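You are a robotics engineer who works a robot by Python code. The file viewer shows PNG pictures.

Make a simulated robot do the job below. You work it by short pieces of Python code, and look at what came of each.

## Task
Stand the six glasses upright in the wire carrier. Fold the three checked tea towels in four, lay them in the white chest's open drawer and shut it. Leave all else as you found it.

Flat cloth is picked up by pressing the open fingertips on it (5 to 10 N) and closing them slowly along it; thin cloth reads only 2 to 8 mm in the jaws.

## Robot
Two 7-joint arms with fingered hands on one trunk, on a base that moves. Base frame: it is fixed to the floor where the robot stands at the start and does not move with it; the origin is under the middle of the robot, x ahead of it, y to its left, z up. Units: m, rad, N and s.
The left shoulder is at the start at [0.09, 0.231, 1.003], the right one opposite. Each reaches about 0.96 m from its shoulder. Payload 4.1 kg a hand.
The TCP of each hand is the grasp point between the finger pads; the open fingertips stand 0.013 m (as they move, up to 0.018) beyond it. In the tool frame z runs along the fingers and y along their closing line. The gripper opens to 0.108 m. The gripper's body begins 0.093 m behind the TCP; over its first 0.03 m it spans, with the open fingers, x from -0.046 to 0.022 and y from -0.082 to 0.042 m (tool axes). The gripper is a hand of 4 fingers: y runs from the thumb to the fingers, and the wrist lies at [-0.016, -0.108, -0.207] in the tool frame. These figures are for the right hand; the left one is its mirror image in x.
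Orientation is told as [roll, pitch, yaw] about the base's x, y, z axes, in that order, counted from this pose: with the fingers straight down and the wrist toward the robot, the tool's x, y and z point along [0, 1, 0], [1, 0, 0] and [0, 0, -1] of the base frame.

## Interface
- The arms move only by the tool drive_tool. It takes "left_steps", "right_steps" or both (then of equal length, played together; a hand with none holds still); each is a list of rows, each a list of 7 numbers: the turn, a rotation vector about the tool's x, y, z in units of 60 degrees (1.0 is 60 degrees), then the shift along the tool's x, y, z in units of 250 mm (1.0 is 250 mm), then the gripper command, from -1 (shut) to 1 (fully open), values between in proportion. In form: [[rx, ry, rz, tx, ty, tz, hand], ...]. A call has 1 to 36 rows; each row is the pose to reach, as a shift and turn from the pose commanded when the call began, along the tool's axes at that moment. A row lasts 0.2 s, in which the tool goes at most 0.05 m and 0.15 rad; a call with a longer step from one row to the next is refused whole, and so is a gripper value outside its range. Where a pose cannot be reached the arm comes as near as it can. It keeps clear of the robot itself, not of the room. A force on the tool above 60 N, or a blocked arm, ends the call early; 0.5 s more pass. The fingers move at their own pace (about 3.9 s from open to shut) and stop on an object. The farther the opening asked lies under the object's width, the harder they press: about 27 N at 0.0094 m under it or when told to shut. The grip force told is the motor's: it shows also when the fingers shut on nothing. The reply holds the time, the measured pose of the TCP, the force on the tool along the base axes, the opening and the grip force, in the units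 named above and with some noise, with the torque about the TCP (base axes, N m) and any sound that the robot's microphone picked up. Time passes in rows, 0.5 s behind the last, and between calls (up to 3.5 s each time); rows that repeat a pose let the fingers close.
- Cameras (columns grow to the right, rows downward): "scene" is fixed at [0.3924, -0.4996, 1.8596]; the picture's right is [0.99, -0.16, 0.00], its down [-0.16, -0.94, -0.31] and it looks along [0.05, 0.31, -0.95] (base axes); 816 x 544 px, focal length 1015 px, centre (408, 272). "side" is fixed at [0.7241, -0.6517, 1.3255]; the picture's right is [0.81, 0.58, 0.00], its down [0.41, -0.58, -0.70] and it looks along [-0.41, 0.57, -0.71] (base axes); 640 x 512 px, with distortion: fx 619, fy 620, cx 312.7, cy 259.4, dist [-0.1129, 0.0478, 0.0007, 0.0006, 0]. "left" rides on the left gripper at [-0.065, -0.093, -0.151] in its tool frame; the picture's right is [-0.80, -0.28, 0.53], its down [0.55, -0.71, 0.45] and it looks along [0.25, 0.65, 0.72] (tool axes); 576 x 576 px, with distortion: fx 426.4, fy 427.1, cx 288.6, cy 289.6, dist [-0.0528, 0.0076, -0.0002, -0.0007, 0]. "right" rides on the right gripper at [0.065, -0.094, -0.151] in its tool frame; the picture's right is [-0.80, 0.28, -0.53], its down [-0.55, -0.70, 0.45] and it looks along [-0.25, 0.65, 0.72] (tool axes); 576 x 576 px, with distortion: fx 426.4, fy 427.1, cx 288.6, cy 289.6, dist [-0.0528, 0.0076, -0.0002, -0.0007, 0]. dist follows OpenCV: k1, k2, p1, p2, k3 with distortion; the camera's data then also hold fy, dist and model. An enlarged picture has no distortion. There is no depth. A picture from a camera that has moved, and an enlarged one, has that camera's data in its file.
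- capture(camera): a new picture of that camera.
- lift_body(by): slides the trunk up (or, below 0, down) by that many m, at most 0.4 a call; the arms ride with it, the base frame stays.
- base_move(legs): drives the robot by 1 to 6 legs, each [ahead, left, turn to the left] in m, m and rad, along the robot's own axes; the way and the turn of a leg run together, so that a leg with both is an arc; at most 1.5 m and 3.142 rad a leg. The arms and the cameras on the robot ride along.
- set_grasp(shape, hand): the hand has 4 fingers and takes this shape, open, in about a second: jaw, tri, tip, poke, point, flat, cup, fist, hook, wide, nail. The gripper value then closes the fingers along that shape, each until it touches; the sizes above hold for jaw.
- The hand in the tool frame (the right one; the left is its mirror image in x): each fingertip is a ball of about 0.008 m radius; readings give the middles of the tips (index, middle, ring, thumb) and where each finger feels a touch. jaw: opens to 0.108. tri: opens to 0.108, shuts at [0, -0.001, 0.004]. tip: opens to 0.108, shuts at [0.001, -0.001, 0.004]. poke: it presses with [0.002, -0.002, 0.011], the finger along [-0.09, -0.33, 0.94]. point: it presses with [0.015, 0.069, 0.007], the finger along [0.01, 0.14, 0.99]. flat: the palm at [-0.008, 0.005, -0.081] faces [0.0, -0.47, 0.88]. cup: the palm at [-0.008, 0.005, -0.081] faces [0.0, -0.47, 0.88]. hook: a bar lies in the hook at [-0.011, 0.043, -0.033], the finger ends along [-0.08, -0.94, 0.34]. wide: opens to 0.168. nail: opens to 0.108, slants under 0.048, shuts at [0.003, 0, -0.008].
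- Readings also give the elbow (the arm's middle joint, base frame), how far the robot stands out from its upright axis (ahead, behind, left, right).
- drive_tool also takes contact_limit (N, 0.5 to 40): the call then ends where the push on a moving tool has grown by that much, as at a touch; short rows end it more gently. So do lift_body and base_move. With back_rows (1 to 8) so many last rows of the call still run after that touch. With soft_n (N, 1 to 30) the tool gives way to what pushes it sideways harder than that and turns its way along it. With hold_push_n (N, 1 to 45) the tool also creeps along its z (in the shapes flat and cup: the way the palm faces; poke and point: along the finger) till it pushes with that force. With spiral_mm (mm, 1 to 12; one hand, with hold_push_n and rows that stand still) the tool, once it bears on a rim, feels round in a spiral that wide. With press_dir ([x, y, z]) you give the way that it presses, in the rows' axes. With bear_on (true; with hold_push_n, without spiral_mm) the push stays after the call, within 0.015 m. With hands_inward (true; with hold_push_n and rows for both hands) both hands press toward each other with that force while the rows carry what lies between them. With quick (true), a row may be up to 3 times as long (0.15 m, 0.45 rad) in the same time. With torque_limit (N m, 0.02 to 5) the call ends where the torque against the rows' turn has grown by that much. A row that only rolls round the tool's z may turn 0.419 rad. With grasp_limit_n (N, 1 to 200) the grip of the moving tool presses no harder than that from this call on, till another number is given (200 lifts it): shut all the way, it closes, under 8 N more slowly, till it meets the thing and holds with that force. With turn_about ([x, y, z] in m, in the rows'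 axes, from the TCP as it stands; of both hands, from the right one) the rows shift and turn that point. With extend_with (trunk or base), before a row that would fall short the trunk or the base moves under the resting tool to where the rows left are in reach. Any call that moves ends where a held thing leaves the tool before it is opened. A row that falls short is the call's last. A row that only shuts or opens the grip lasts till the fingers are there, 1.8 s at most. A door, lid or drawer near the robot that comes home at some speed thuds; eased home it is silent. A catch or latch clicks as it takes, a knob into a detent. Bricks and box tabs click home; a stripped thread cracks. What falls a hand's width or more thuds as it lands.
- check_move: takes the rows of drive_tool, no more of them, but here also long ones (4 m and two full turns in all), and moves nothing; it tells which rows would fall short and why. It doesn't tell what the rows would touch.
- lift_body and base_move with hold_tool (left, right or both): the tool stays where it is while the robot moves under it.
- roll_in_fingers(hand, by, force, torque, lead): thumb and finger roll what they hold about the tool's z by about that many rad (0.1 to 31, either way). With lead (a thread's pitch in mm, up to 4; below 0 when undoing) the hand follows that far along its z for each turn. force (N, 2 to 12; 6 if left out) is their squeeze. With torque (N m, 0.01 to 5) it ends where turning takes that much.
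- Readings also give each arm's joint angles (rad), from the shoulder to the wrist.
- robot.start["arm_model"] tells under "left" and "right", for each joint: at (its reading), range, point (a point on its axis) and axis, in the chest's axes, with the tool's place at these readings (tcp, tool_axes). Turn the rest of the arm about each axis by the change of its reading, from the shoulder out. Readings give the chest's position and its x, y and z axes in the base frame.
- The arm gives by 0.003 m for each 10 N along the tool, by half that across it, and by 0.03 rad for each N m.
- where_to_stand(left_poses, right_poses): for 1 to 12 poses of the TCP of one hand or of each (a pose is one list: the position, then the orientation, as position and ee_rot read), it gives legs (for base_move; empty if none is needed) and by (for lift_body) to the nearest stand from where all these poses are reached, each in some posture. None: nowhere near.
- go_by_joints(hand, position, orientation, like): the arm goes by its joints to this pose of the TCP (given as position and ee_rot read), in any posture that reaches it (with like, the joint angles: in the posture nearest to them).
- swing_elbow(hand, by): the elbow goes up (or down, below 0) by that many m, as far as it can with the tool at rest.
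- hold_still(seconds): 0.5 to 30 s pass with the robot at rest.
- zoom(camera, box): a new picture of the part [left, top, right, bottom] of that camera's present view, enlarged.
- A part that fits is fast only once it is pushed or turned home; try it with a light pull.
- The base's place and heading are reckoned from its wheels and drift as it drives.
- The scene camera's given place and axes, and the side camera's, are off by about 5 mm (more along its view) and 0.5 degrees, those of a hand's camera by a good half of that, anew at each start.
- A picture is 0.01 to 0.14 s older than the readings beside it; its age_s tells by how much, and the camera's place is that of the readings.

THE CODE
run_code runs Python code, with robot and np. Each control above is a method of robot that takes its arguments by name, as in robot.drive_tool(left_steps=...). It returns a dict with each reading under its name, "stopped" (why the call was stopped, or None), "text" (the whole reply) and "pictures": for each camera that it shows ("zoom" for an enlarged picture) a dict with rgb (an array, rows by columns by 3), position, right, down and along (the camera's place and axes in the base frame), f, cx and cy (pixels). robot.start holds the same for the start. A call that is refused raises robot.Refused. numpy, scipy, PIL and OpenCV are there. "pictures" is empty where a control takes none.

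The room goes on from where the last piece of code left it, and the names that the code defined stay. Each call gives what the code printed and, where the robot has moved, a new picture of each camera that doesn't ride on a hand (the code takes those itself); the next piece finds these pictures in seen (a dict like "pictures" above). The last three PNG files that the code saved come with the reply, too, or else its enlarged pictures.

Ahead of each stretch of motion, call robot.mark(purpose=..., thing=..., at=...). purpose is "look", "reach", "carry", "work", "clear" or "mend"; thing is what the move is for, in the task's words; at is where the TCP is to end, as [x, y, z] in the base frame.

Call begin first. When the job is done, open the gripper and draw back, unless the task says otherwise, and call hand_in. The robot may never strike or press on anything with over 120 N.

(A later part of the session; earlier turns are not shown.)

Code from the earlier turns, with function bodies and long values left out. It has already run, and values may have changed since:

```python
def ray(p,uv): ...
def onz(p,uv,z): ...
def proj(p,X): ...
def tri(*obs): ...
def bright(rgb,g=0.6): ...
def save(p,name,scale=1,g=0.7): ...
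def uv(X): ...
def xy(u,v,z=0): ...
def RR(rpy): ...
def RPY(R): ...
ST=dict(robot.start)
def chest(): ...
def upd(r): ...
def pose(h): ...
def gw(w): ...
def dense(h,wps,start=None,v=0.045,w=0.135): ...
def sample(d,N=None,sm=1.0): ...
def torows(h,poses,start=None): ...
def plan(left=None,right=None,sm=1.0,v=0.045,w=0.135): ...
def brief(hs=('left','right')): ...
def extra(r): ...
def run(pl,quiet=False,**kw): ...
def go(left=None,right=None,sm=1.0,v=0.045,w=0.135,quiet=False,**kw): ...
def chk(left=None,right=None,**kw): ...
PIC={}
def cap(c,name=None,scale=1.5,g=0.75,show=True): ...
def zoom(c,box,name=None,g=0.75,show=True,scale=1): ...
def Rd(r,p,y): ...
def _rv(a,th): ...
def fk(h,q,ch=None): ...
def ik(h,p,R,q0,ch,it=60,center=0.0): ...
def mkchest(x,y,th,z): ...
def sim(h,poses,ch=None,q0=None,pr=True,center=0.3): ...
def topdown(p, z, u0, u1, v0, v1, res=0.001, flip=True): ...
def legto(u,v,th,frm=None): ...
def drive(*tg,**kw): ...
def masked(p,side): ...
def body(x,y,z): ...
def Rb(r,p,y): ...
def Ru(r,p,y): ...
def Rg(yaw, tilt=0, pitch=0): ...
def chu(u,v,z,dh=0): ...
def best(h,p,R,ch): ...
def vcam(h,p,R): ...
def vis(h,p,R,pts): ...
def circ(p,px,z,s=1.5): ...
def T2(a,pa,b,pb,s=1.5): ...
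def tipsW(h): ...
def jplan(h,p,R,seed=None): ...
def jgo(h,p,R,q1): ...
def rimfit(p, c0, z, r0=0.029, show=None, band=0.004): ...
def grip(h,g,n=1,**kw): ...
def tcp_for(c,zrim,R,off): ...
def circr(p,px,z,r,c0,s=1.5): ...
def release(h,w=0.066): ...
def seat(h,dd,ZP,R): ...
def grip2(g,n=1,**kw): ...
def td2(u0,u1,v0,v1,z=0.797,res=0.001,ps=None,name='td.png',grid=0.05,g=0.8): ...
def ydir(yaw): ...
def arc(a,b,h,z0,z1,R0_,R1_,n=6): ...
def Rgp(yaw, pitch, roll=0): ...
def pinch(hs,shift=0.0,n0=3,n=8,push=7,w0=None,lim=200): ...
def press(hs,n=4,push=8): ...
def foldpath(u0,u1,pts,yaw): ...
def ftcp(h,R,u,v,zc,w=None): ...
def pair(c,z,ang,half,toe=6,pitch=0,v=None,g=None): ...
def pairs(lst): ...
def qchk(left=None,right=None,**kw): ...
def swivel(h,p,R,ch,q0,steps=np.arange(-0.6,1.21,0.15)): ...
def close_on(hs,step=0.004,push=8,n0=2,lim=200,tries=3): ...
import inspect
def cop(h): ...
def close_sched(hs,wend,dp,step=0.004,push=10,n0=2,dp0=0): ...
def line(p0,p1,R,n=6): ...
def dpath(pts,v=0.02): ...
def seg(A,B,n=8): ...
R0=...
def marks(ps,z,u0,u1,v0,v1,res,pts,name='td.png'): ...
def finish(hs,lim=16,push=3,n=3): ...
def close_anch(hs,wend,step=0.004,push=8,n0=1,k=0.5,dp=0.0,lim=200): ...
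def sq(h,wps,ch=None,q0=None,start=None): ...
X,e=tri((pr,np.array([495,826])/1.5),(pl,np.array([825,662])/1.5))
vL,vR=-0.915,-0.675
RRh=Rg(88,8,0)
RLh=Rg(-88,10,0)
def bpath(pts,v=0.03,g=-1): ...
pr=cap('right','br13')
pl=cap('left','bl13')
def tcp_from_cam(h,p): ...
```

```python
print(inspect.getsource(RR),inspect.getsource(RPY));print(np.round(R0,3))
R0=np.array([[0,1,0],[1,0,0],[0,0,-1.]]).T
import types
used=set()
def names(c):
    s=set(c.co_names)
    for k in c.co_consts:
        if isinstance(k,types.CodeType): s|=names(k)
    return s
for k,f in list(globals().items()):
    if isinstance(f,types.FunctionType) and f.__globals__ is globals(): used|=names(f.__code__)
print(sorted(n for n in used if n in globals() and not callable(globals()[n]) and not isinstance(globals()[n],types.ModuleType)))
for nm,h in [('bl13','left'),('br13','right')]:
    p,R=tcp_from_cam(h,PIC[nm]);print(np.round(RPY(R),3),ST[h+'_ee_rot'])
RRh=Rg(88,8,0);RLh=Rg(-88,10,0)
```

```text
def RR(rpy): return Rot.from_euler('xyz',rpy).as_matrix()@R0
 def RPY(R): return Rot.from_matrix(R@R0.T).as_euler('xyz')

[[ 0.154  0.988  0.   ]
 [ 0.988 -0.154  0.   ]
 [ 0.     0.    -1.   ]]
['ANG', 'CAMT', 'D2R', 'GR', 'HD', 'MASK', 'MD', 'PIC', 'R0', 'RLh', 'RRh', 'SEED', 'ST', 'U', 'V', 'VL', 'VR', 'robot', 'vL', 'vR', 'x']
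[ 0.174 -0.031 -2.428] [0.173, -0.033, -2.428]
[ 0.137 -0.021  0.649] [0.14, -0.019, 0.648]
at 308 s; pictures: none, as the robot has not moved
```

```python
def axpath(c0,ax,pts,half,RL,RR_,v=0.025,g=-1):
    """c0: centre point (u,v) at s=0; ax: unit dir of travel; pts: (s,z); left hand on the far side"""
    c0=np.array(c0,float);ax=np.array(ax,float)/np.linalg.norm(ax);nrm=np.array([ax[1],-ax[0]]);nrm=nrm if nrm[1]<0 else -nrm
    return dict(left=[(xy(*(c0+ax*s_+nrm*half),z_),RL,g,v) for s_,z_ in pts],right=[(xy(*(c0+ax*s_-nrm*half),z_),RR_,g,v) for s_,z_ in pts])
cB=(-0.462,-0.770);axB=(1,0.06)
RRh=Rg(92,4,0);RLh=Rg(-86,8,0)
robot.mark(purpose='work',thing='blue checked tea towel',at=list(map(float,xy(-0.455,-0.888,0.825))))
r=go(**axpath(cB,axB,[(0.17,0.968),(0.10,0.945),(0.04,0.905),(0.0,0.868)],0.1175,RLh,RRh))
pr=cap('right','br14');pl=cap('left','bl14')
td2(-0.62,-0.24,-1.0,-0.58,z=0.803,res=0.0007,ps=[pl,pr])
```

```text
>> left joints allow a turn about the tool's z of: [0.698, -1.396]
  >> right joints allow a turn about the tool's z of: [2.793, -1.571]
t=310.9 stopped=None base=[-0.2629, -0.4176, -0.893] chestz=1.275
 left: xyz=[0.2069, -0.9777, 0.8684] uv=[-0.4568, -0.8889, 0.8684] rpy=[0.141, -0.005, -2.391] F=[-3.0, 3.5, 1.0] w=0.0026 gf=16.4 q=[1.065, 0.478, -1.082, 1.25, 1.471, -0.904, -0.763] elbow=[-0.15, -0.59, 1.13]
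 right: xyz=[0.0481, -0.8017, 0.8671] uv=[-0.4688, -0.6521, 0.8671] rpy=[0.07, -0.009, 0.716] F=[3.1, -2.4, 1.3] w=0.0026 gf=14.2 q=[1.182, 0.754, -1.581, 1.991, 1.349, -0.604, -0.147] elbow=[-0.88, -0.58, 1.2]
at 311 s; pictures: scene, side, br14.png, bl14.png, td.png
```

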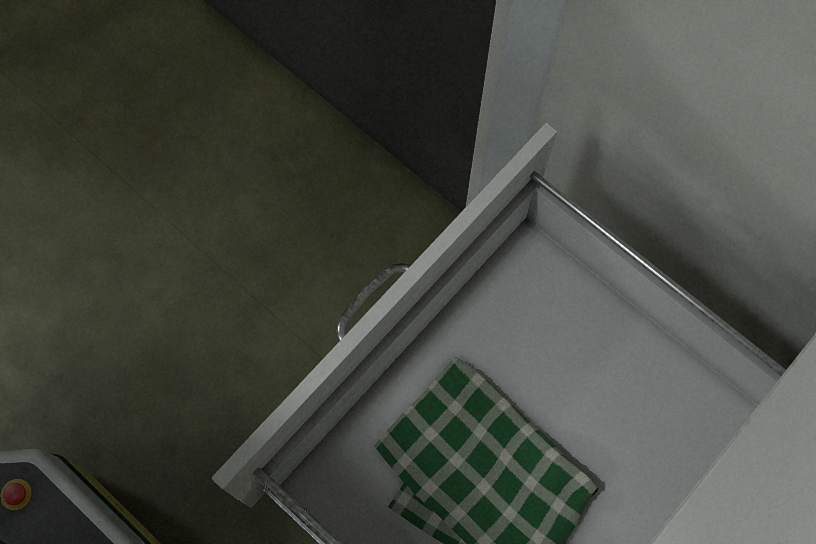

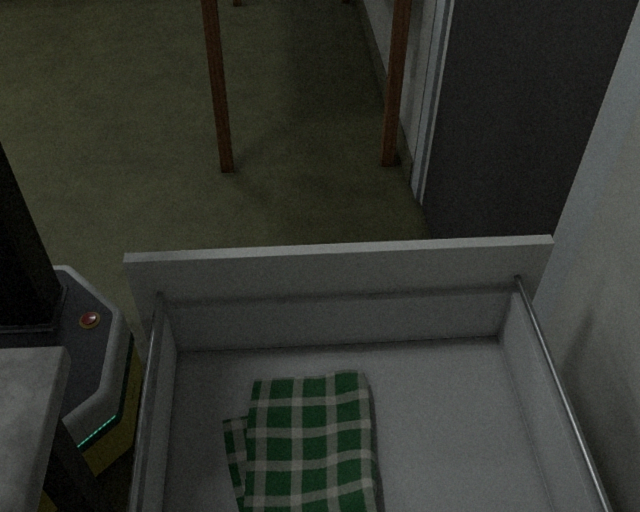

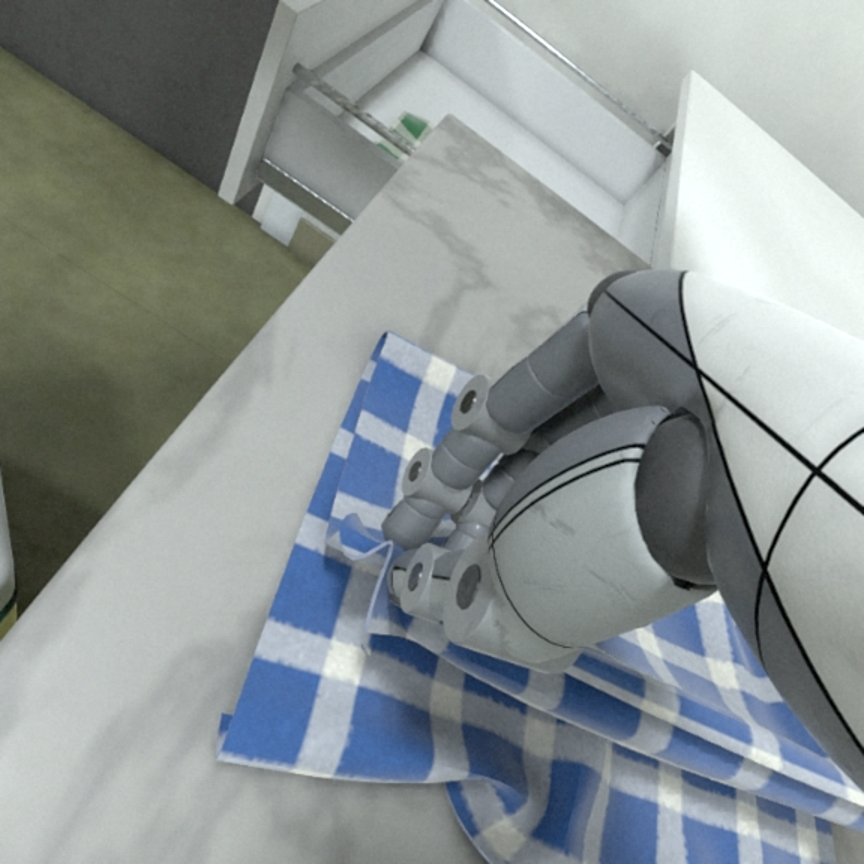

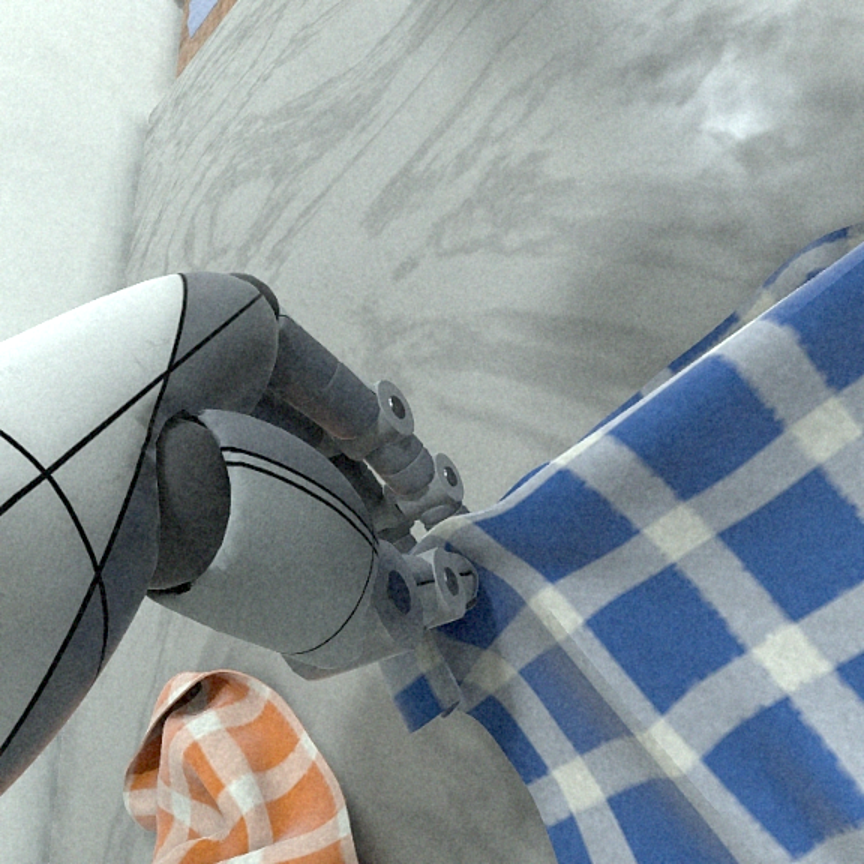

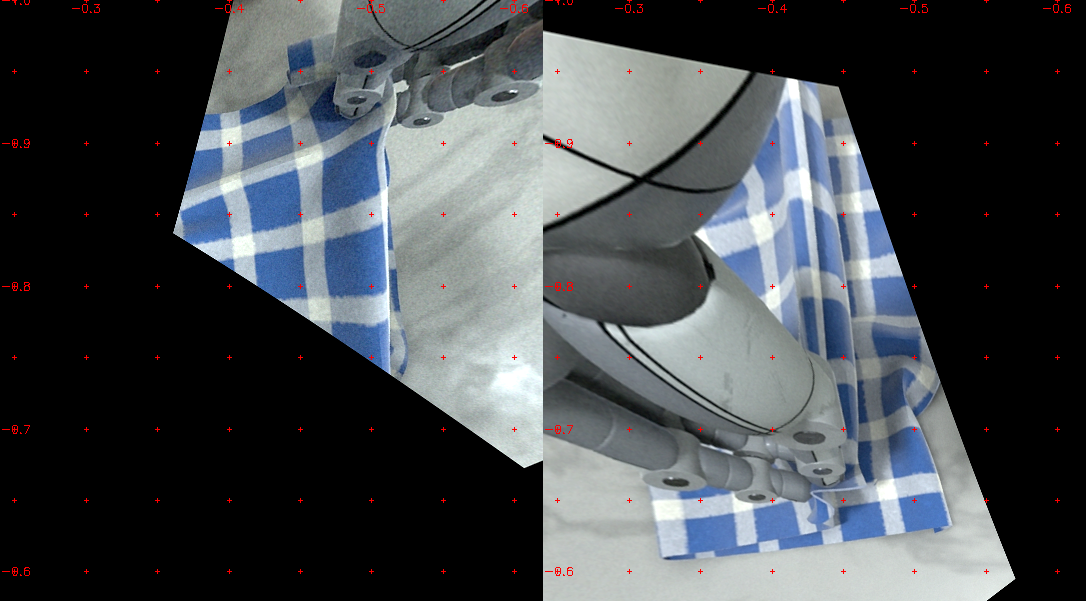

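```python
cB=(-0.462,-0.764)
r=go(**axpath(cB,axB,[(0.0,0.85),(0.004,0.824)],0.1165,RLh,RRh,v=0.015),quiet=True)
print(r['stopped'],ST['left_ft_force'],ST['right_ft_force'])
robot.mark(purpose='clear',thing='blue checked tea towel',at=list(map(float,xy(-0.46,-0.88,0.92))))
g=gw(0.04)
w1=axpath(cB,axB,[(-0.010,0.826)],0.1165,RLh,RRh,v=0.02,g=g);w2=axpath(cB,axB,[(-0.016,0.86),(-0.01,0.92)],0.1165,RLh,RRh,v=0.025,g=g)
r=go(left=[w1['left'][0]+(7,)]+w2['left'],right=[w1['right'][0]+(7,)]+w2['right'])
pr=cap('right','br15');pl=cap('left','bl15')
td2(-0.62,-0.24,-1.0,-0.58,z=0.805,res=0.0007,ps=[pl,pr])
```

```text
>> left joints allow a turn about the tool's z of: [0.524, -1.396]
  >> right joints allow a turn about the tool's z of: [2.269, -1.571]
None [-1.7, 2.3, -0.9] [1.7, -1.6, 1.7]
  >> left joints allow a turn about the tool's z of: [0.873, -1.396]
  >> right joints allow a turn about the tool's z of: [2.618, -1.571]
t=315.4 stopped=None base=[-0.2629, -0.4176, -0.893] chestz=1.2739
 left: xyz=[0.1961, -0.9766, 0.9194] uv=[-0.4644, -0.8812, 0.9194] rpy=[0.14, -0.004, -2.391] F=[-0.6, -0.2, -1.2] w=0.0384 gf=0.0 q=[1.121, 0.538, -1.087, 1.374, 1.471, -0.939, -0.644] elbow=[-0.13, -0.6, 1.16]
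 right: xyz=[0.0362, -0.8032, 0.9185] uv=[-0.479, -0.6458, 0.9185] rpy=[0.068, 0.0, 0.722] F=[-0.8, -0.2, -0.4] w=0.0379 gf=0.1 q=[1.257, 0.829, -1.548, 2.098, 1.403, -0.649, -0.11] elbow=[-0.9, -0.58, 1.24]
at 315 s; pictures: scene, side, br15.png, bl15.png, td.png
```

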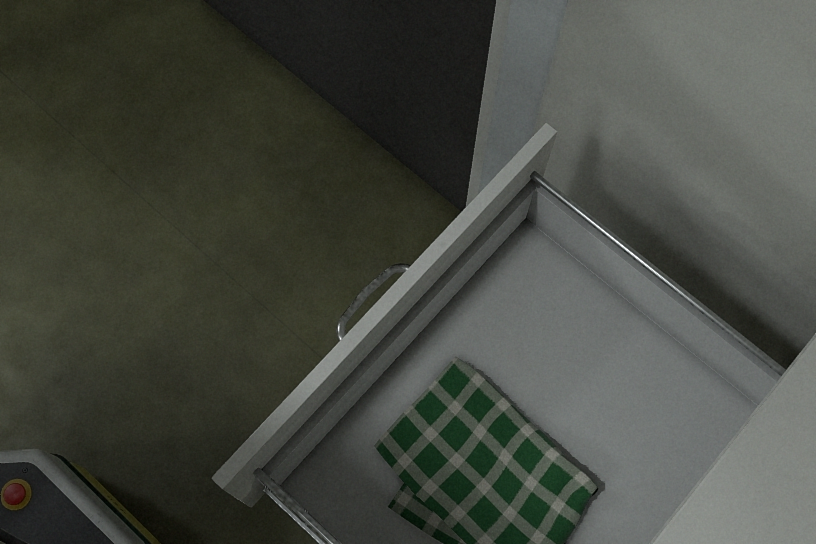

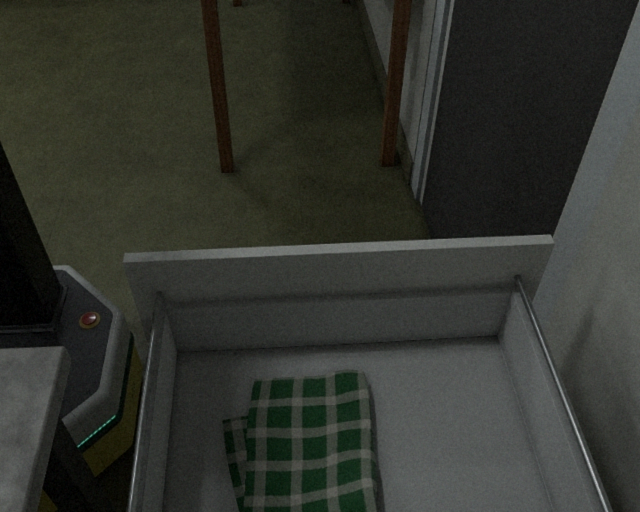

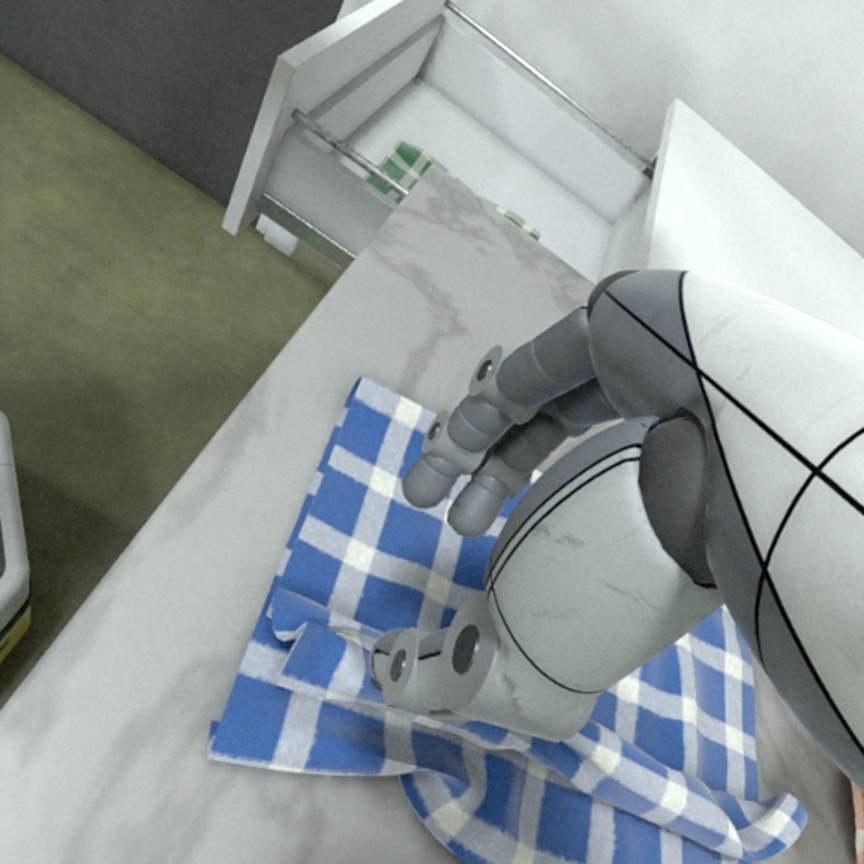

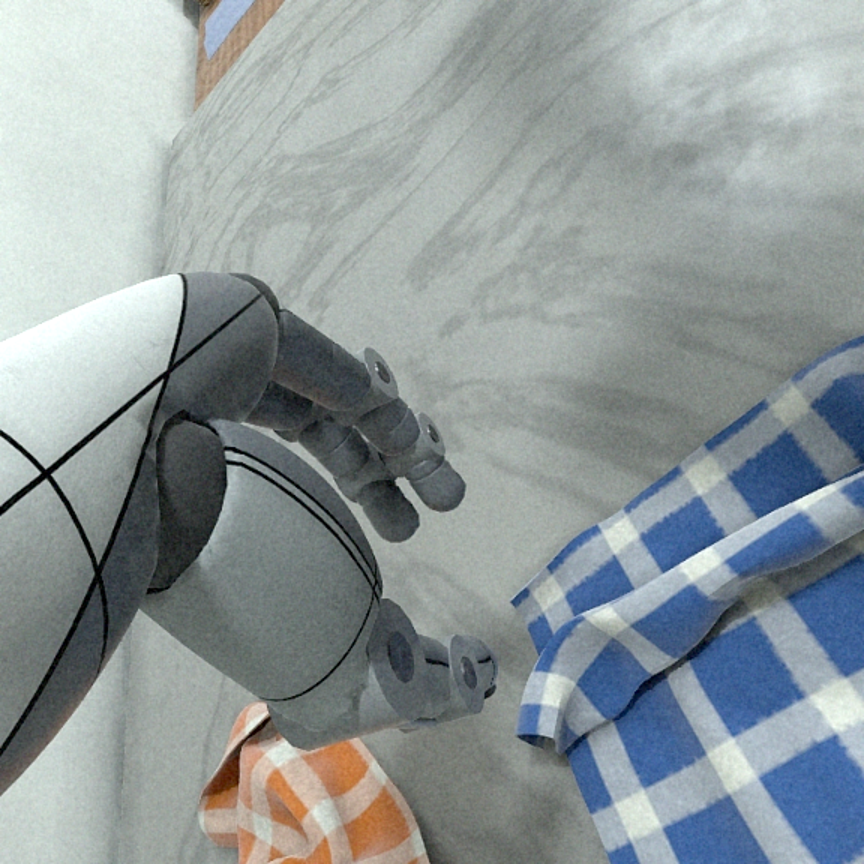

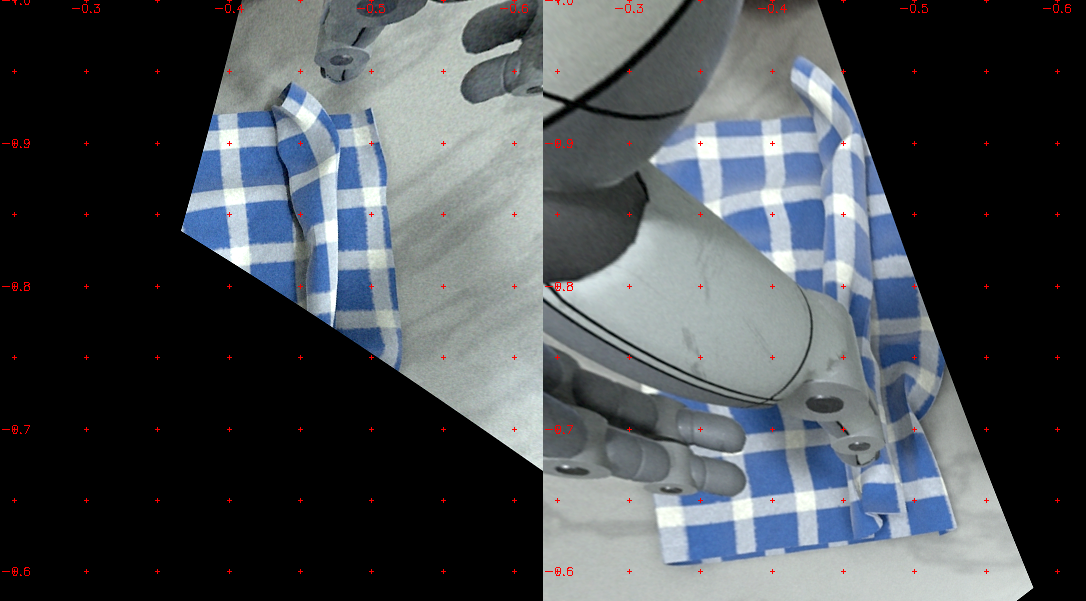

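```python
z=zoom('left',[320,290,576,546],'zl',scale=1.5);z=zoom('right',[130,380,330,576],'zr',scale=1.4);z=zoom('right',[330,400,576,576],'zr2',scale=1.5)
```

```text
at 315 s; pictures: zl.png, zr.png, zr2.png
```

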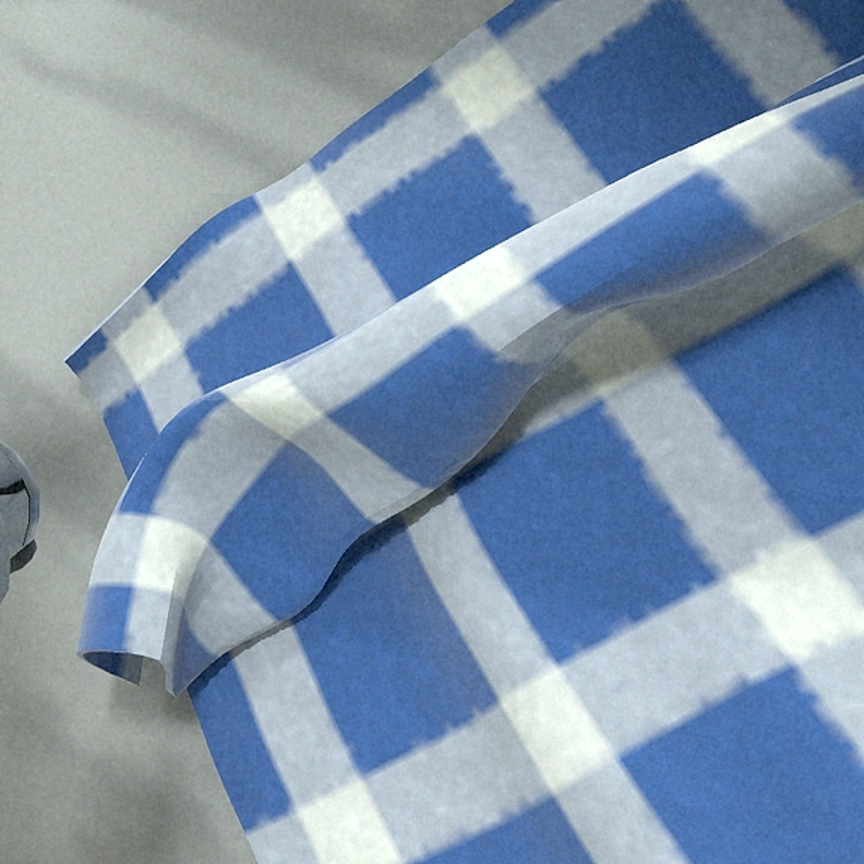

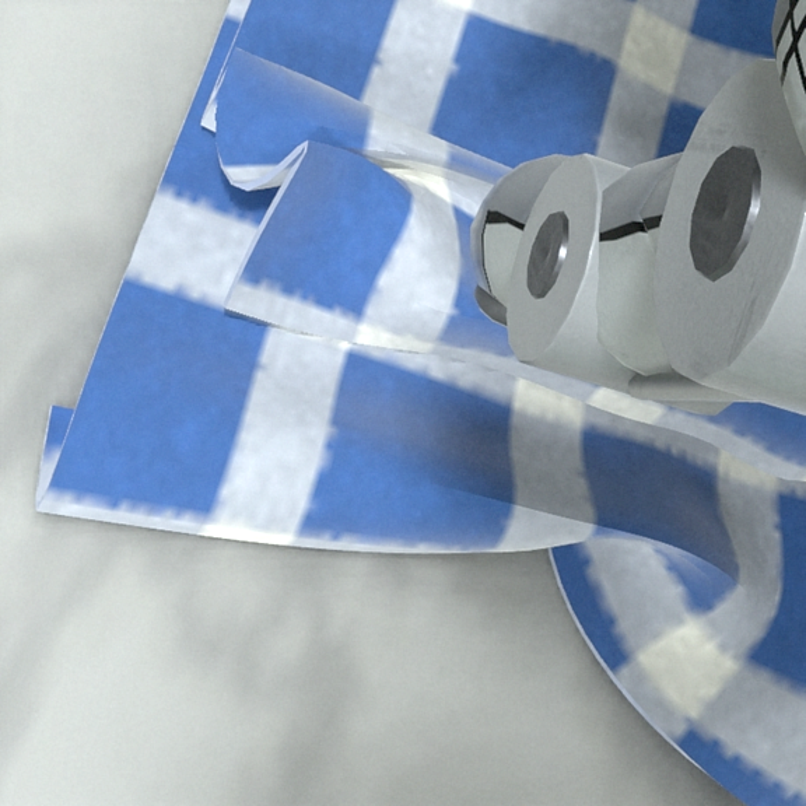

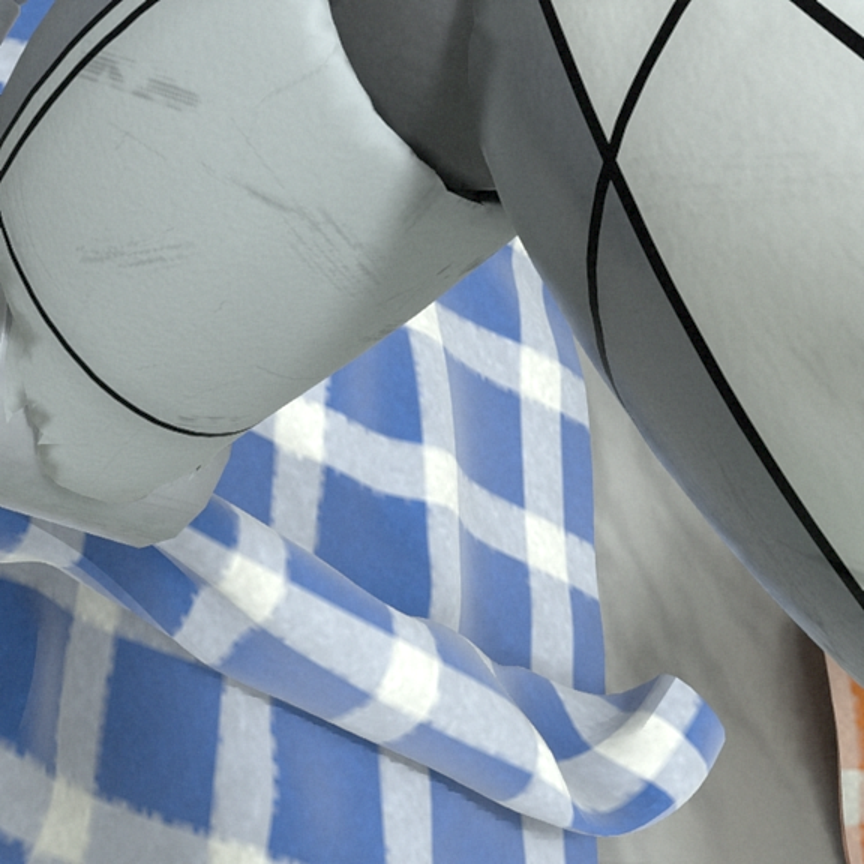

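```python
robot.mark(purpose='mend',thing='blue checked tea towel',at=list(map(float,xy(-0.32,-0.87,0.813))))
g=gw(0.031);RLp=Rg(-85,0,0.3);RRp=Rg(95,0,0.3)
r=go(left=[(xy(-0.37,-0.872,0.905),RLp,g),(xy(-0.318,-0.87,0.865),RLp,g,0.03)],right=[(xy(-0.39,-0.645,0.905),RRp,g),(xy(-0.338,-0.645,0.865),RRp,g,0.03)])
pr=cap('right','br16');pl=cap('left','bl16')
tips=[uv(tipsW(h))[i,:2] for h in ('left','right') for i in (0,1,3)]
marks([pl,pr],0.806,-0.45,-0.22,-0.95,-0.57,0.0005,tips)
```

```text
>> left joints allow a turn about the tool's z of: [0.698, -1.571]
  >> right joints allow a turn about the tool's z of: [2.094, -3.142]
t=317.7 stopped=None base=[-0.2629, -0.4176, -0.893] chestz=1.2752
 left: xyz=[0.3035, -0.8745, 0.8648] uv=[-0.3167, -0.8698, 0.8648] rpy=[0.002, -0.009, -2.372] F=[0.1, -0.6, -0.3] w=0.0307 gf=0.0 q=[0.984, 0.679, -0.974, 1.251, 1.696, -1.073, -0.956] elbow=[-0.07, -0.56, 1.14]
 right: xyz=[0.1443, -0.7135, 0.8648] uv=[-0.3385, -0.6444, 0.8648] rpy=[0.002, -0.009, 0.766] F=[0.3, 1.1, 1.1] w=0.0319 gf=0.0 q=[1.211, 0.452, -1.574, 1.84, 1.15, -0.658, 0.044] elbow=[-0.77, -0.61, 1.17]
at 318 s; pictures: scene, side, br16.png, bl16.png, td.png
```

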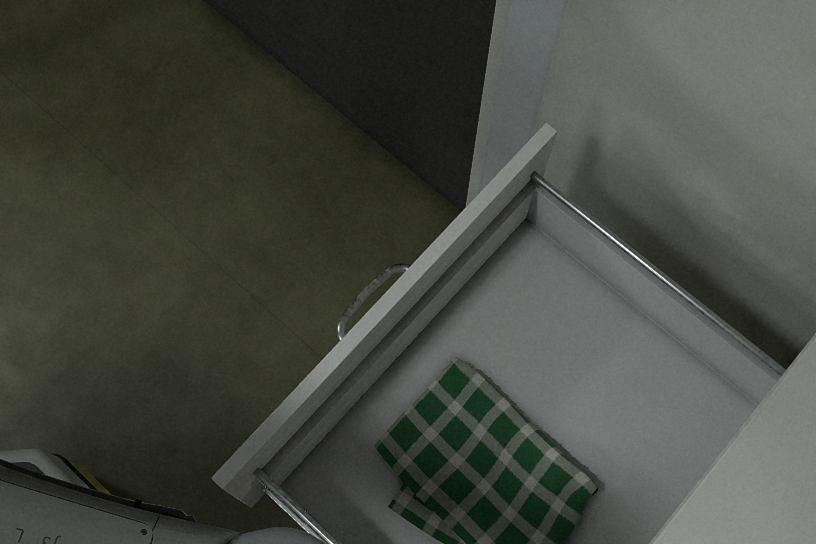

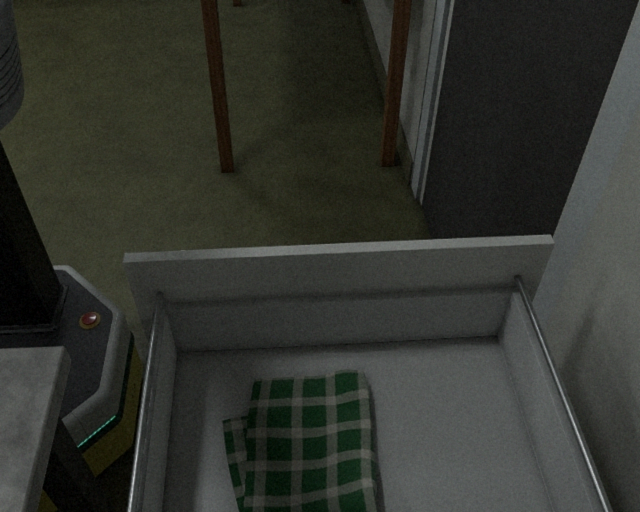

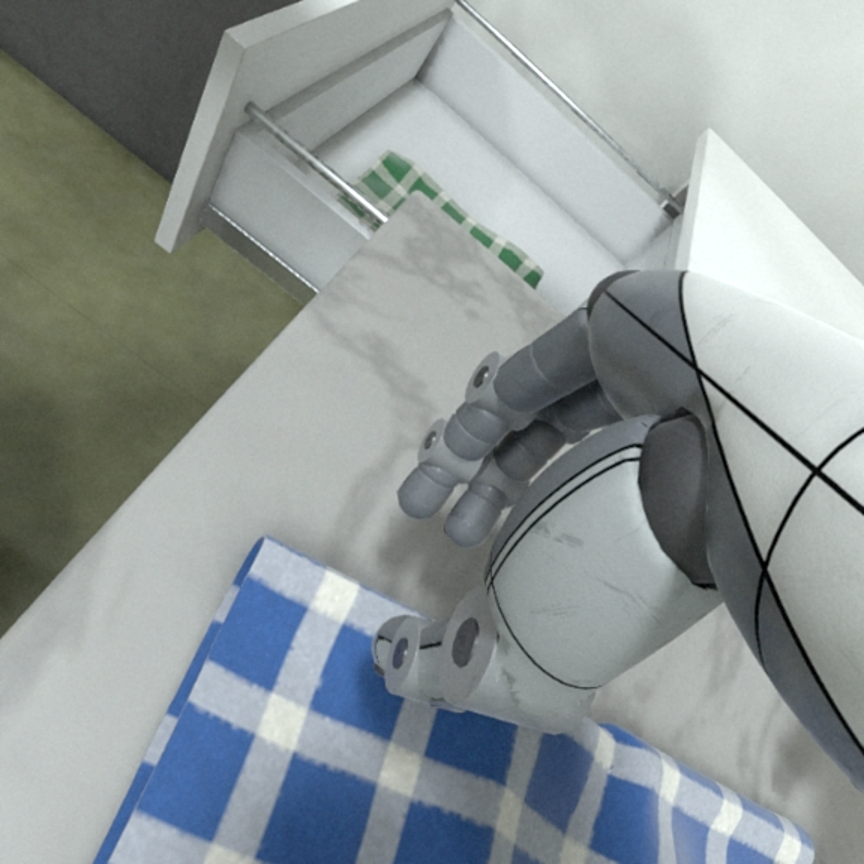

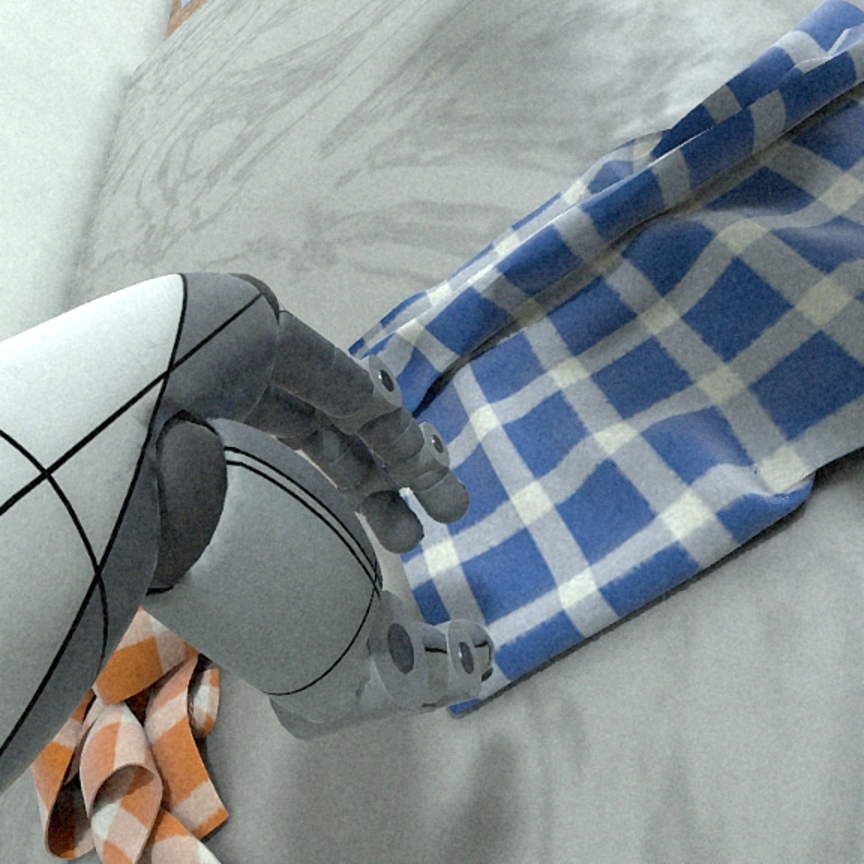

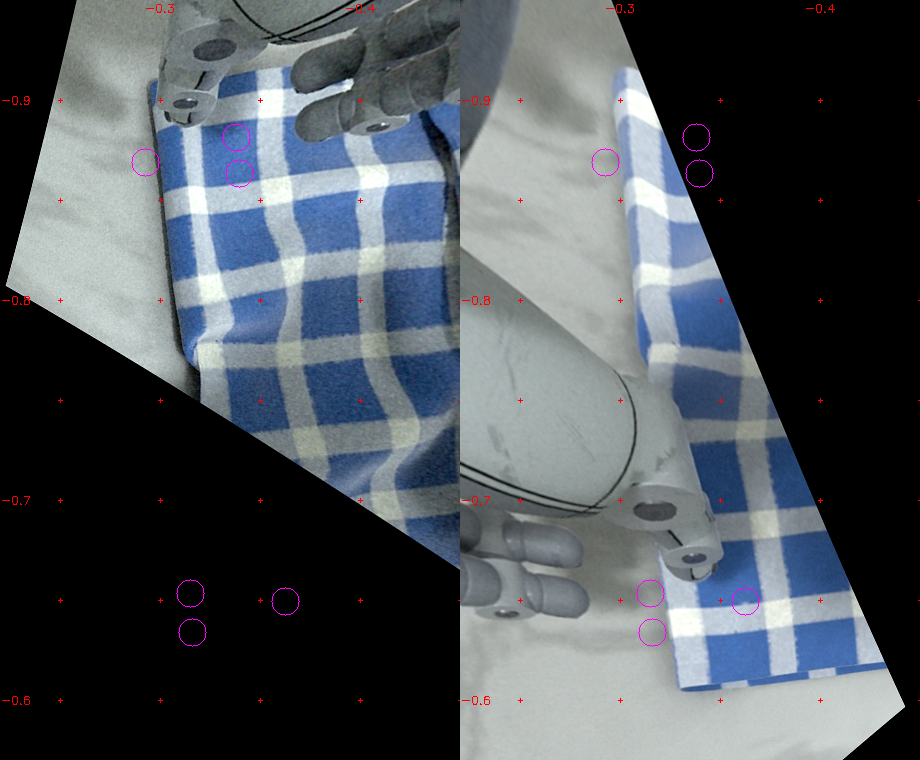

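```python
RLp=Rg(-85,0,1.0);RRp=Rg(95,0,-0.5)
r=go(left=[(xy(-0.323,-0.872,0.828),RLp,g,0.025),(xy(-0.323,-0.872,0.8145),RLp,g,0.012)],right=[(xy(-0.343,-0.642,0.828),RRp,g,0.025),(xy(-0.343,-0.642,0.8145),RRp,g,0.012)],quiet=True)
press(('left','right'),n=3,push=7);print(cop('left'),cop('right'))
r=close_anch(('left','right'),0.016,push=7,k=0.45)
z=zoom('left',[215,290,395,470],'zl',scale=1.3);z=zoom('right',[185,290,365,470],'zr',scale=1.3)
```

```text
>> left joints allow a turn about the tool's z of: [0.349, -1.571]
  >> right joints allow a turn about the tool's z of: [2.269, -2.967]
  >> left_mean force: [0.64, 1.13, 5.43]
  >> left_touch: [-, -, -, [-0.0027, -0.0275, 0.0131]]
  >> right_mean force: [0.85, 0.11, 4.84]
  >> right_touch: [[0.0148, 0.023, 0.0128], -, -, -]
  >> left joints allow a turn about the tool's z of: [0.349, -1.571]
  >> right joints allow a turn about the tool's z of: [2.094, -2.967]
t=320.3 stopped=None base=[-0.2629, -0.4176, -0.893] chestz=1.2749
 left: xyz=[0.2995, -0.881, 0.8135] uv=[-0.3239, -0.8723, 0.8135] rpy=[0.003, -0.019, -2.372] F=[0.7, 1.7, 8.1] w=0.0319 gf=0.0 q=[0.962, 0.588, -0.988, 1.093, 1.71, -1.035, -1.079] elbow=[-0.1, -0.57, 1.12]
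 right: xyz=[0.1397, -0.7145, 0.8135] uv=[-0.3427, -0.6423, 0.8135] rpy=[-0.005, 0.014, 0.775] F=[0.9, 0.4, 7.3] w=0.0324 gf=0.2 q=[1.15, 0.407, -1.62, 1.747, 1.114, -0.625, -0.01] elbow=[-0.76, -0.6, 1.14]
[[-0.3466, -0.8649, 0.8097], [-0.3453, -0.8844, 0.81], [-0.3128, -0.8983, 0.8735], [-0.3, -0.8712, 0.8105]]
[[-0.3207, -0.6317, 0.8086], [-0.3193, -0.6507, 0.8092], [-0.3476, -0.6695, 0.8744], [-0.3671, -0.6475, 0.811]]
(array([-0.003,  0.003]), np.float64(8.1)) (array([ 0.018, -0.04 ]), np.float64(7.3))
  >> right_touch: [[0.0082, 0.0136, 0.0124], -, -, -]
  >> left joints allow a turn about the tool's z of: [0.349, -1.745]
  >> right joints allow a turn about the tool's z of: [2.269, -2.967]
t=322.1 stopped=None base=[-0.2629, -0.4176, -0.893] chestz=1.2749
 left: xyz=[0.3034, -0.8777, 0.8126] uv=[-0.3188, -0.8722, 0.8126] rpy=[0.003, -0.023, -2.372] F=[-1.7, -0.9, 6.0] w=0.0137 gf=3.6 q=[0.956, 0.593, -0.981, 1.087, 1.716, -1.04, -1.091] elbow=[-0.09, -0.56, 1.12]
 right: xyz=[0.1352, -0.7183, 0.8126] uv=[-0.3486, -0.6424, 0.8126] rpy=[-0.004, 0.005, 0.775] F=[1.2, 2.3, 8.2] w=0.0125 gf=4.3 q=[1.143, 0.422, -1.62, 1.758, 1.114, -0.614, -0.019] elbow=[-0.77, -0.59, 1.14]
left (array([0.001, 0.035]), np.float64(6.0)) [[-0.0082, 0.0118, 0.0028], [0.0105, 0.011, 0.0028], [0.0264, -0.0064, -0.0699], [-0.0018, -0.0063, -0.0001]]
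right (array([0.002, 0.019]), np.float64(8.2)) [[0.0092, 0.0128, 0.0037], [-0.0097, 0.0112, 0.0031], [-0.0268, -0.0061, -0.0697], [0.0021, -0.0047, -0.0009]]
at 323 s; pictures: scene, side, zl.png, zr.png
```

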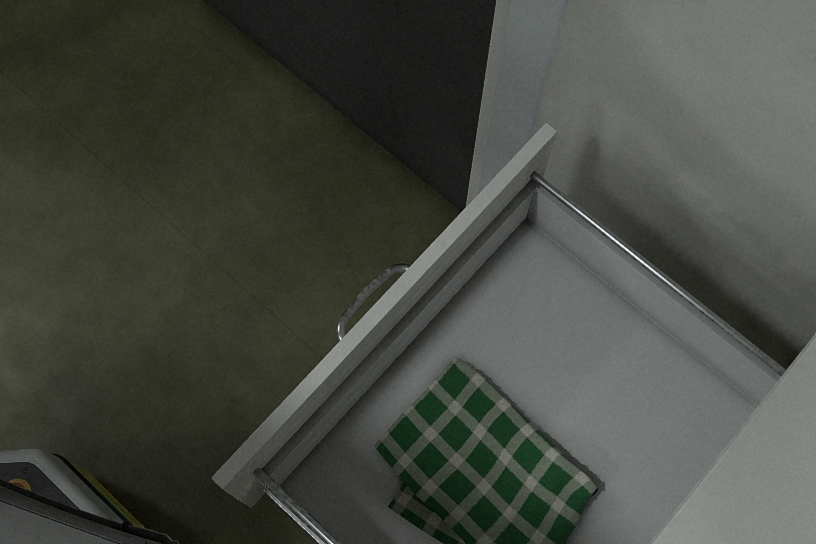

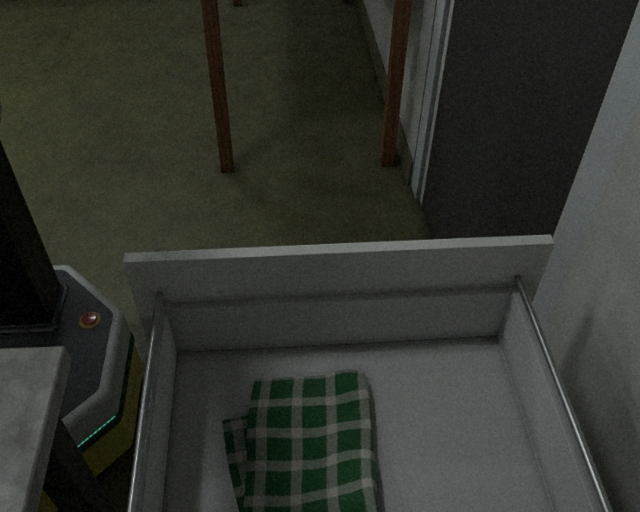

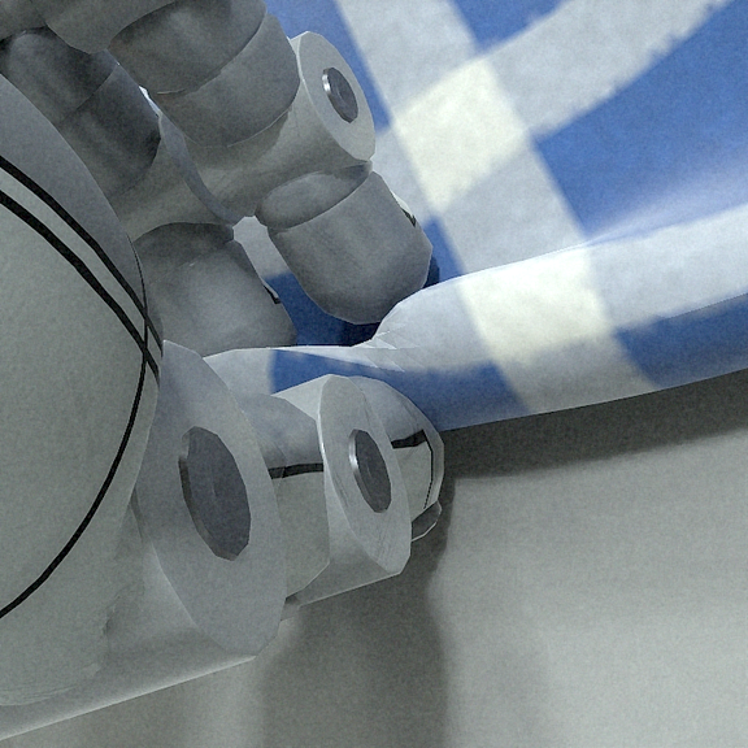

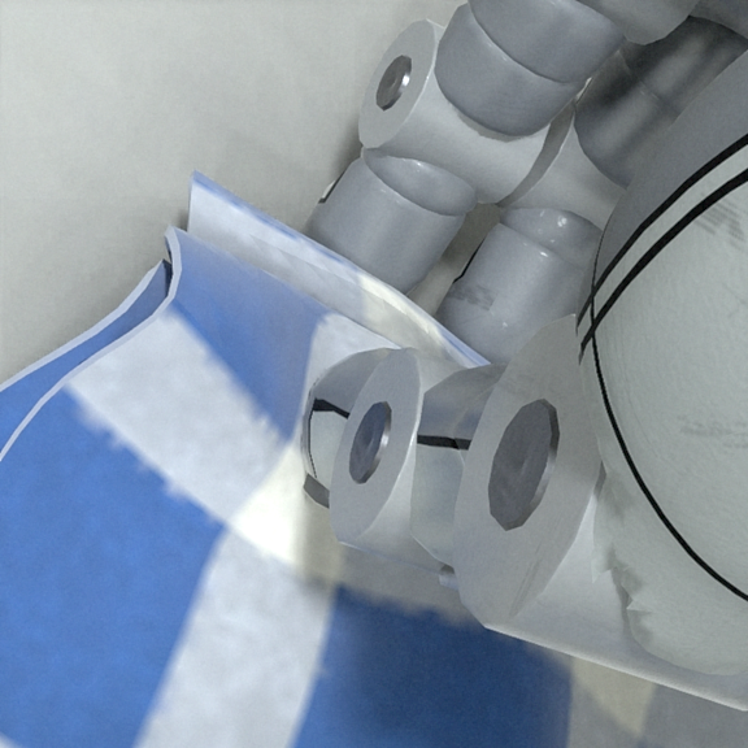

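```python
r=finish(('left','right'),lim=15,push=3,n=3)
pL,pR=uv(pose('left')[0]),uv(pose('right')[0]);print(np.linalg.norm(pL-pR))
vL,vR=-0.898,-0.665
RLh=Rg(-89,8,0);RRh=Rg(90,4,0)
r=go(left=[(xy(pL[0],pL[1],0.83),Rg(-85),-1,0.012),(xy(-0.37,-0.88,0.95),Rg(-87,4),-1,0.035),(xy(-0.47,-0.892,1.05),RLh,-1,0.035),(xy(-0.56,vL,1.075),RLh,-1,0.035)],
     right=[(xy(pR[0],pR[1],0.83),Rg(95),-1,0.012),(xy(-0.39,-0.648,0.95),Rg(93,2),-1,0.035),(xy(-0.478,-0.659,1.05),RRh,-1,0.035),(xy(-0.56,vR,1.075),RRh,-1,0.035)])
pr=cap('right','br17');pl=cap('left','bl17')
```

```text
>> left_mean force: [-0.62, 0.08, 3.33]
  >> right_mean force: [0.9, 2.16, 4.06]
  >> right_touch: [[0.0048, 0.0121, 0.0136], -, -, -]
  >> left joints allow a turn about the tool's z of: [0.349, -1.745]
  >> right joints allow a turn about the tool's z of: [2.269, -2.967]
t=324.2 stopped=None base=[-0.2629, -0.4176, -0.893] chestz=1.2747
 left: xyz=[0.3052, -0.8759, 0.8129] uv=[-0.3163, -0.872, 0.8129] rpy=[0.003, -0.019, -2.37] F=[-0.2, 0.0, 2.8] w=0.0082 gf=15.1 q=[0.955, 0.6, -0.983, 1.1, 1.712, -1.04, -1.084] elbow=[-0.09, -0.56, 1.12]
 right: xyz=[0.1346, -0.7199, 0.8134] uv=[-0.3501, -0.6433, 0.8134] rpy=[-0.003, 0.01, 0.775] F=[0.6, 1.3, 3.3] w=0.0053 gf=14.6 q=[1.147, 0.426, -1.62, 1.763, 1.117, -0.62, -0.019] elbow=[-0.77, -0.6, 1.14]
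[[-0.0086, 0.0099, 0.0033], [0.0108, 0.0082, 0.0018], [0.0271, -0.0046, -0.0704], [-0.0006, -0.0066, 0.0021]]
[[0.009, 0.01, 0.0046], [-0.0105, 0.0078, 0.003], [-0.0271, -0.0051, -0.0708], [-0.0002, -0.0069, 0.0018]]
0.23117225179506304
  >> left joints allow a turn about the tool's z of: [0.524, -1.222]
  >> right joints allow a turn about the tool's z of: [2.618, -1.396]
t=328.2 stopped=None base=[-0.2629, -0.4176, -0.893] chestz=1.2745
 left: xyz=[0.1312, -1.0512, 1.0719] uv=[-0.5619, -0.8981, 1.0719] rpy=[0.14, 0.004, -2.438] F=[0.1, -0.1, -0.8] w=0.0031 gf=14.4 q=[1.4, 0.396, -1.023, 1.223, 1.571, -1.114, -0.578] elbow=[-0.22, -0.63, 1.25]
 right: xyz=[-0.0154, -0.869, 1.0744] uv=[-0.5605, -0.6642, 1.0744] rpy=[0.07, 0.002, 0.681] F=[0.5, 0.4, -0.3] w=0.0053 gf=15.0 q=[1.405, 1.126, -1.302, 2.201, 1.866, -0.852, -0.291] elbow=[-0.97, -0.53, 1.33]
at 330 s; pictures: scene, side, br17.png, bl17.png
```

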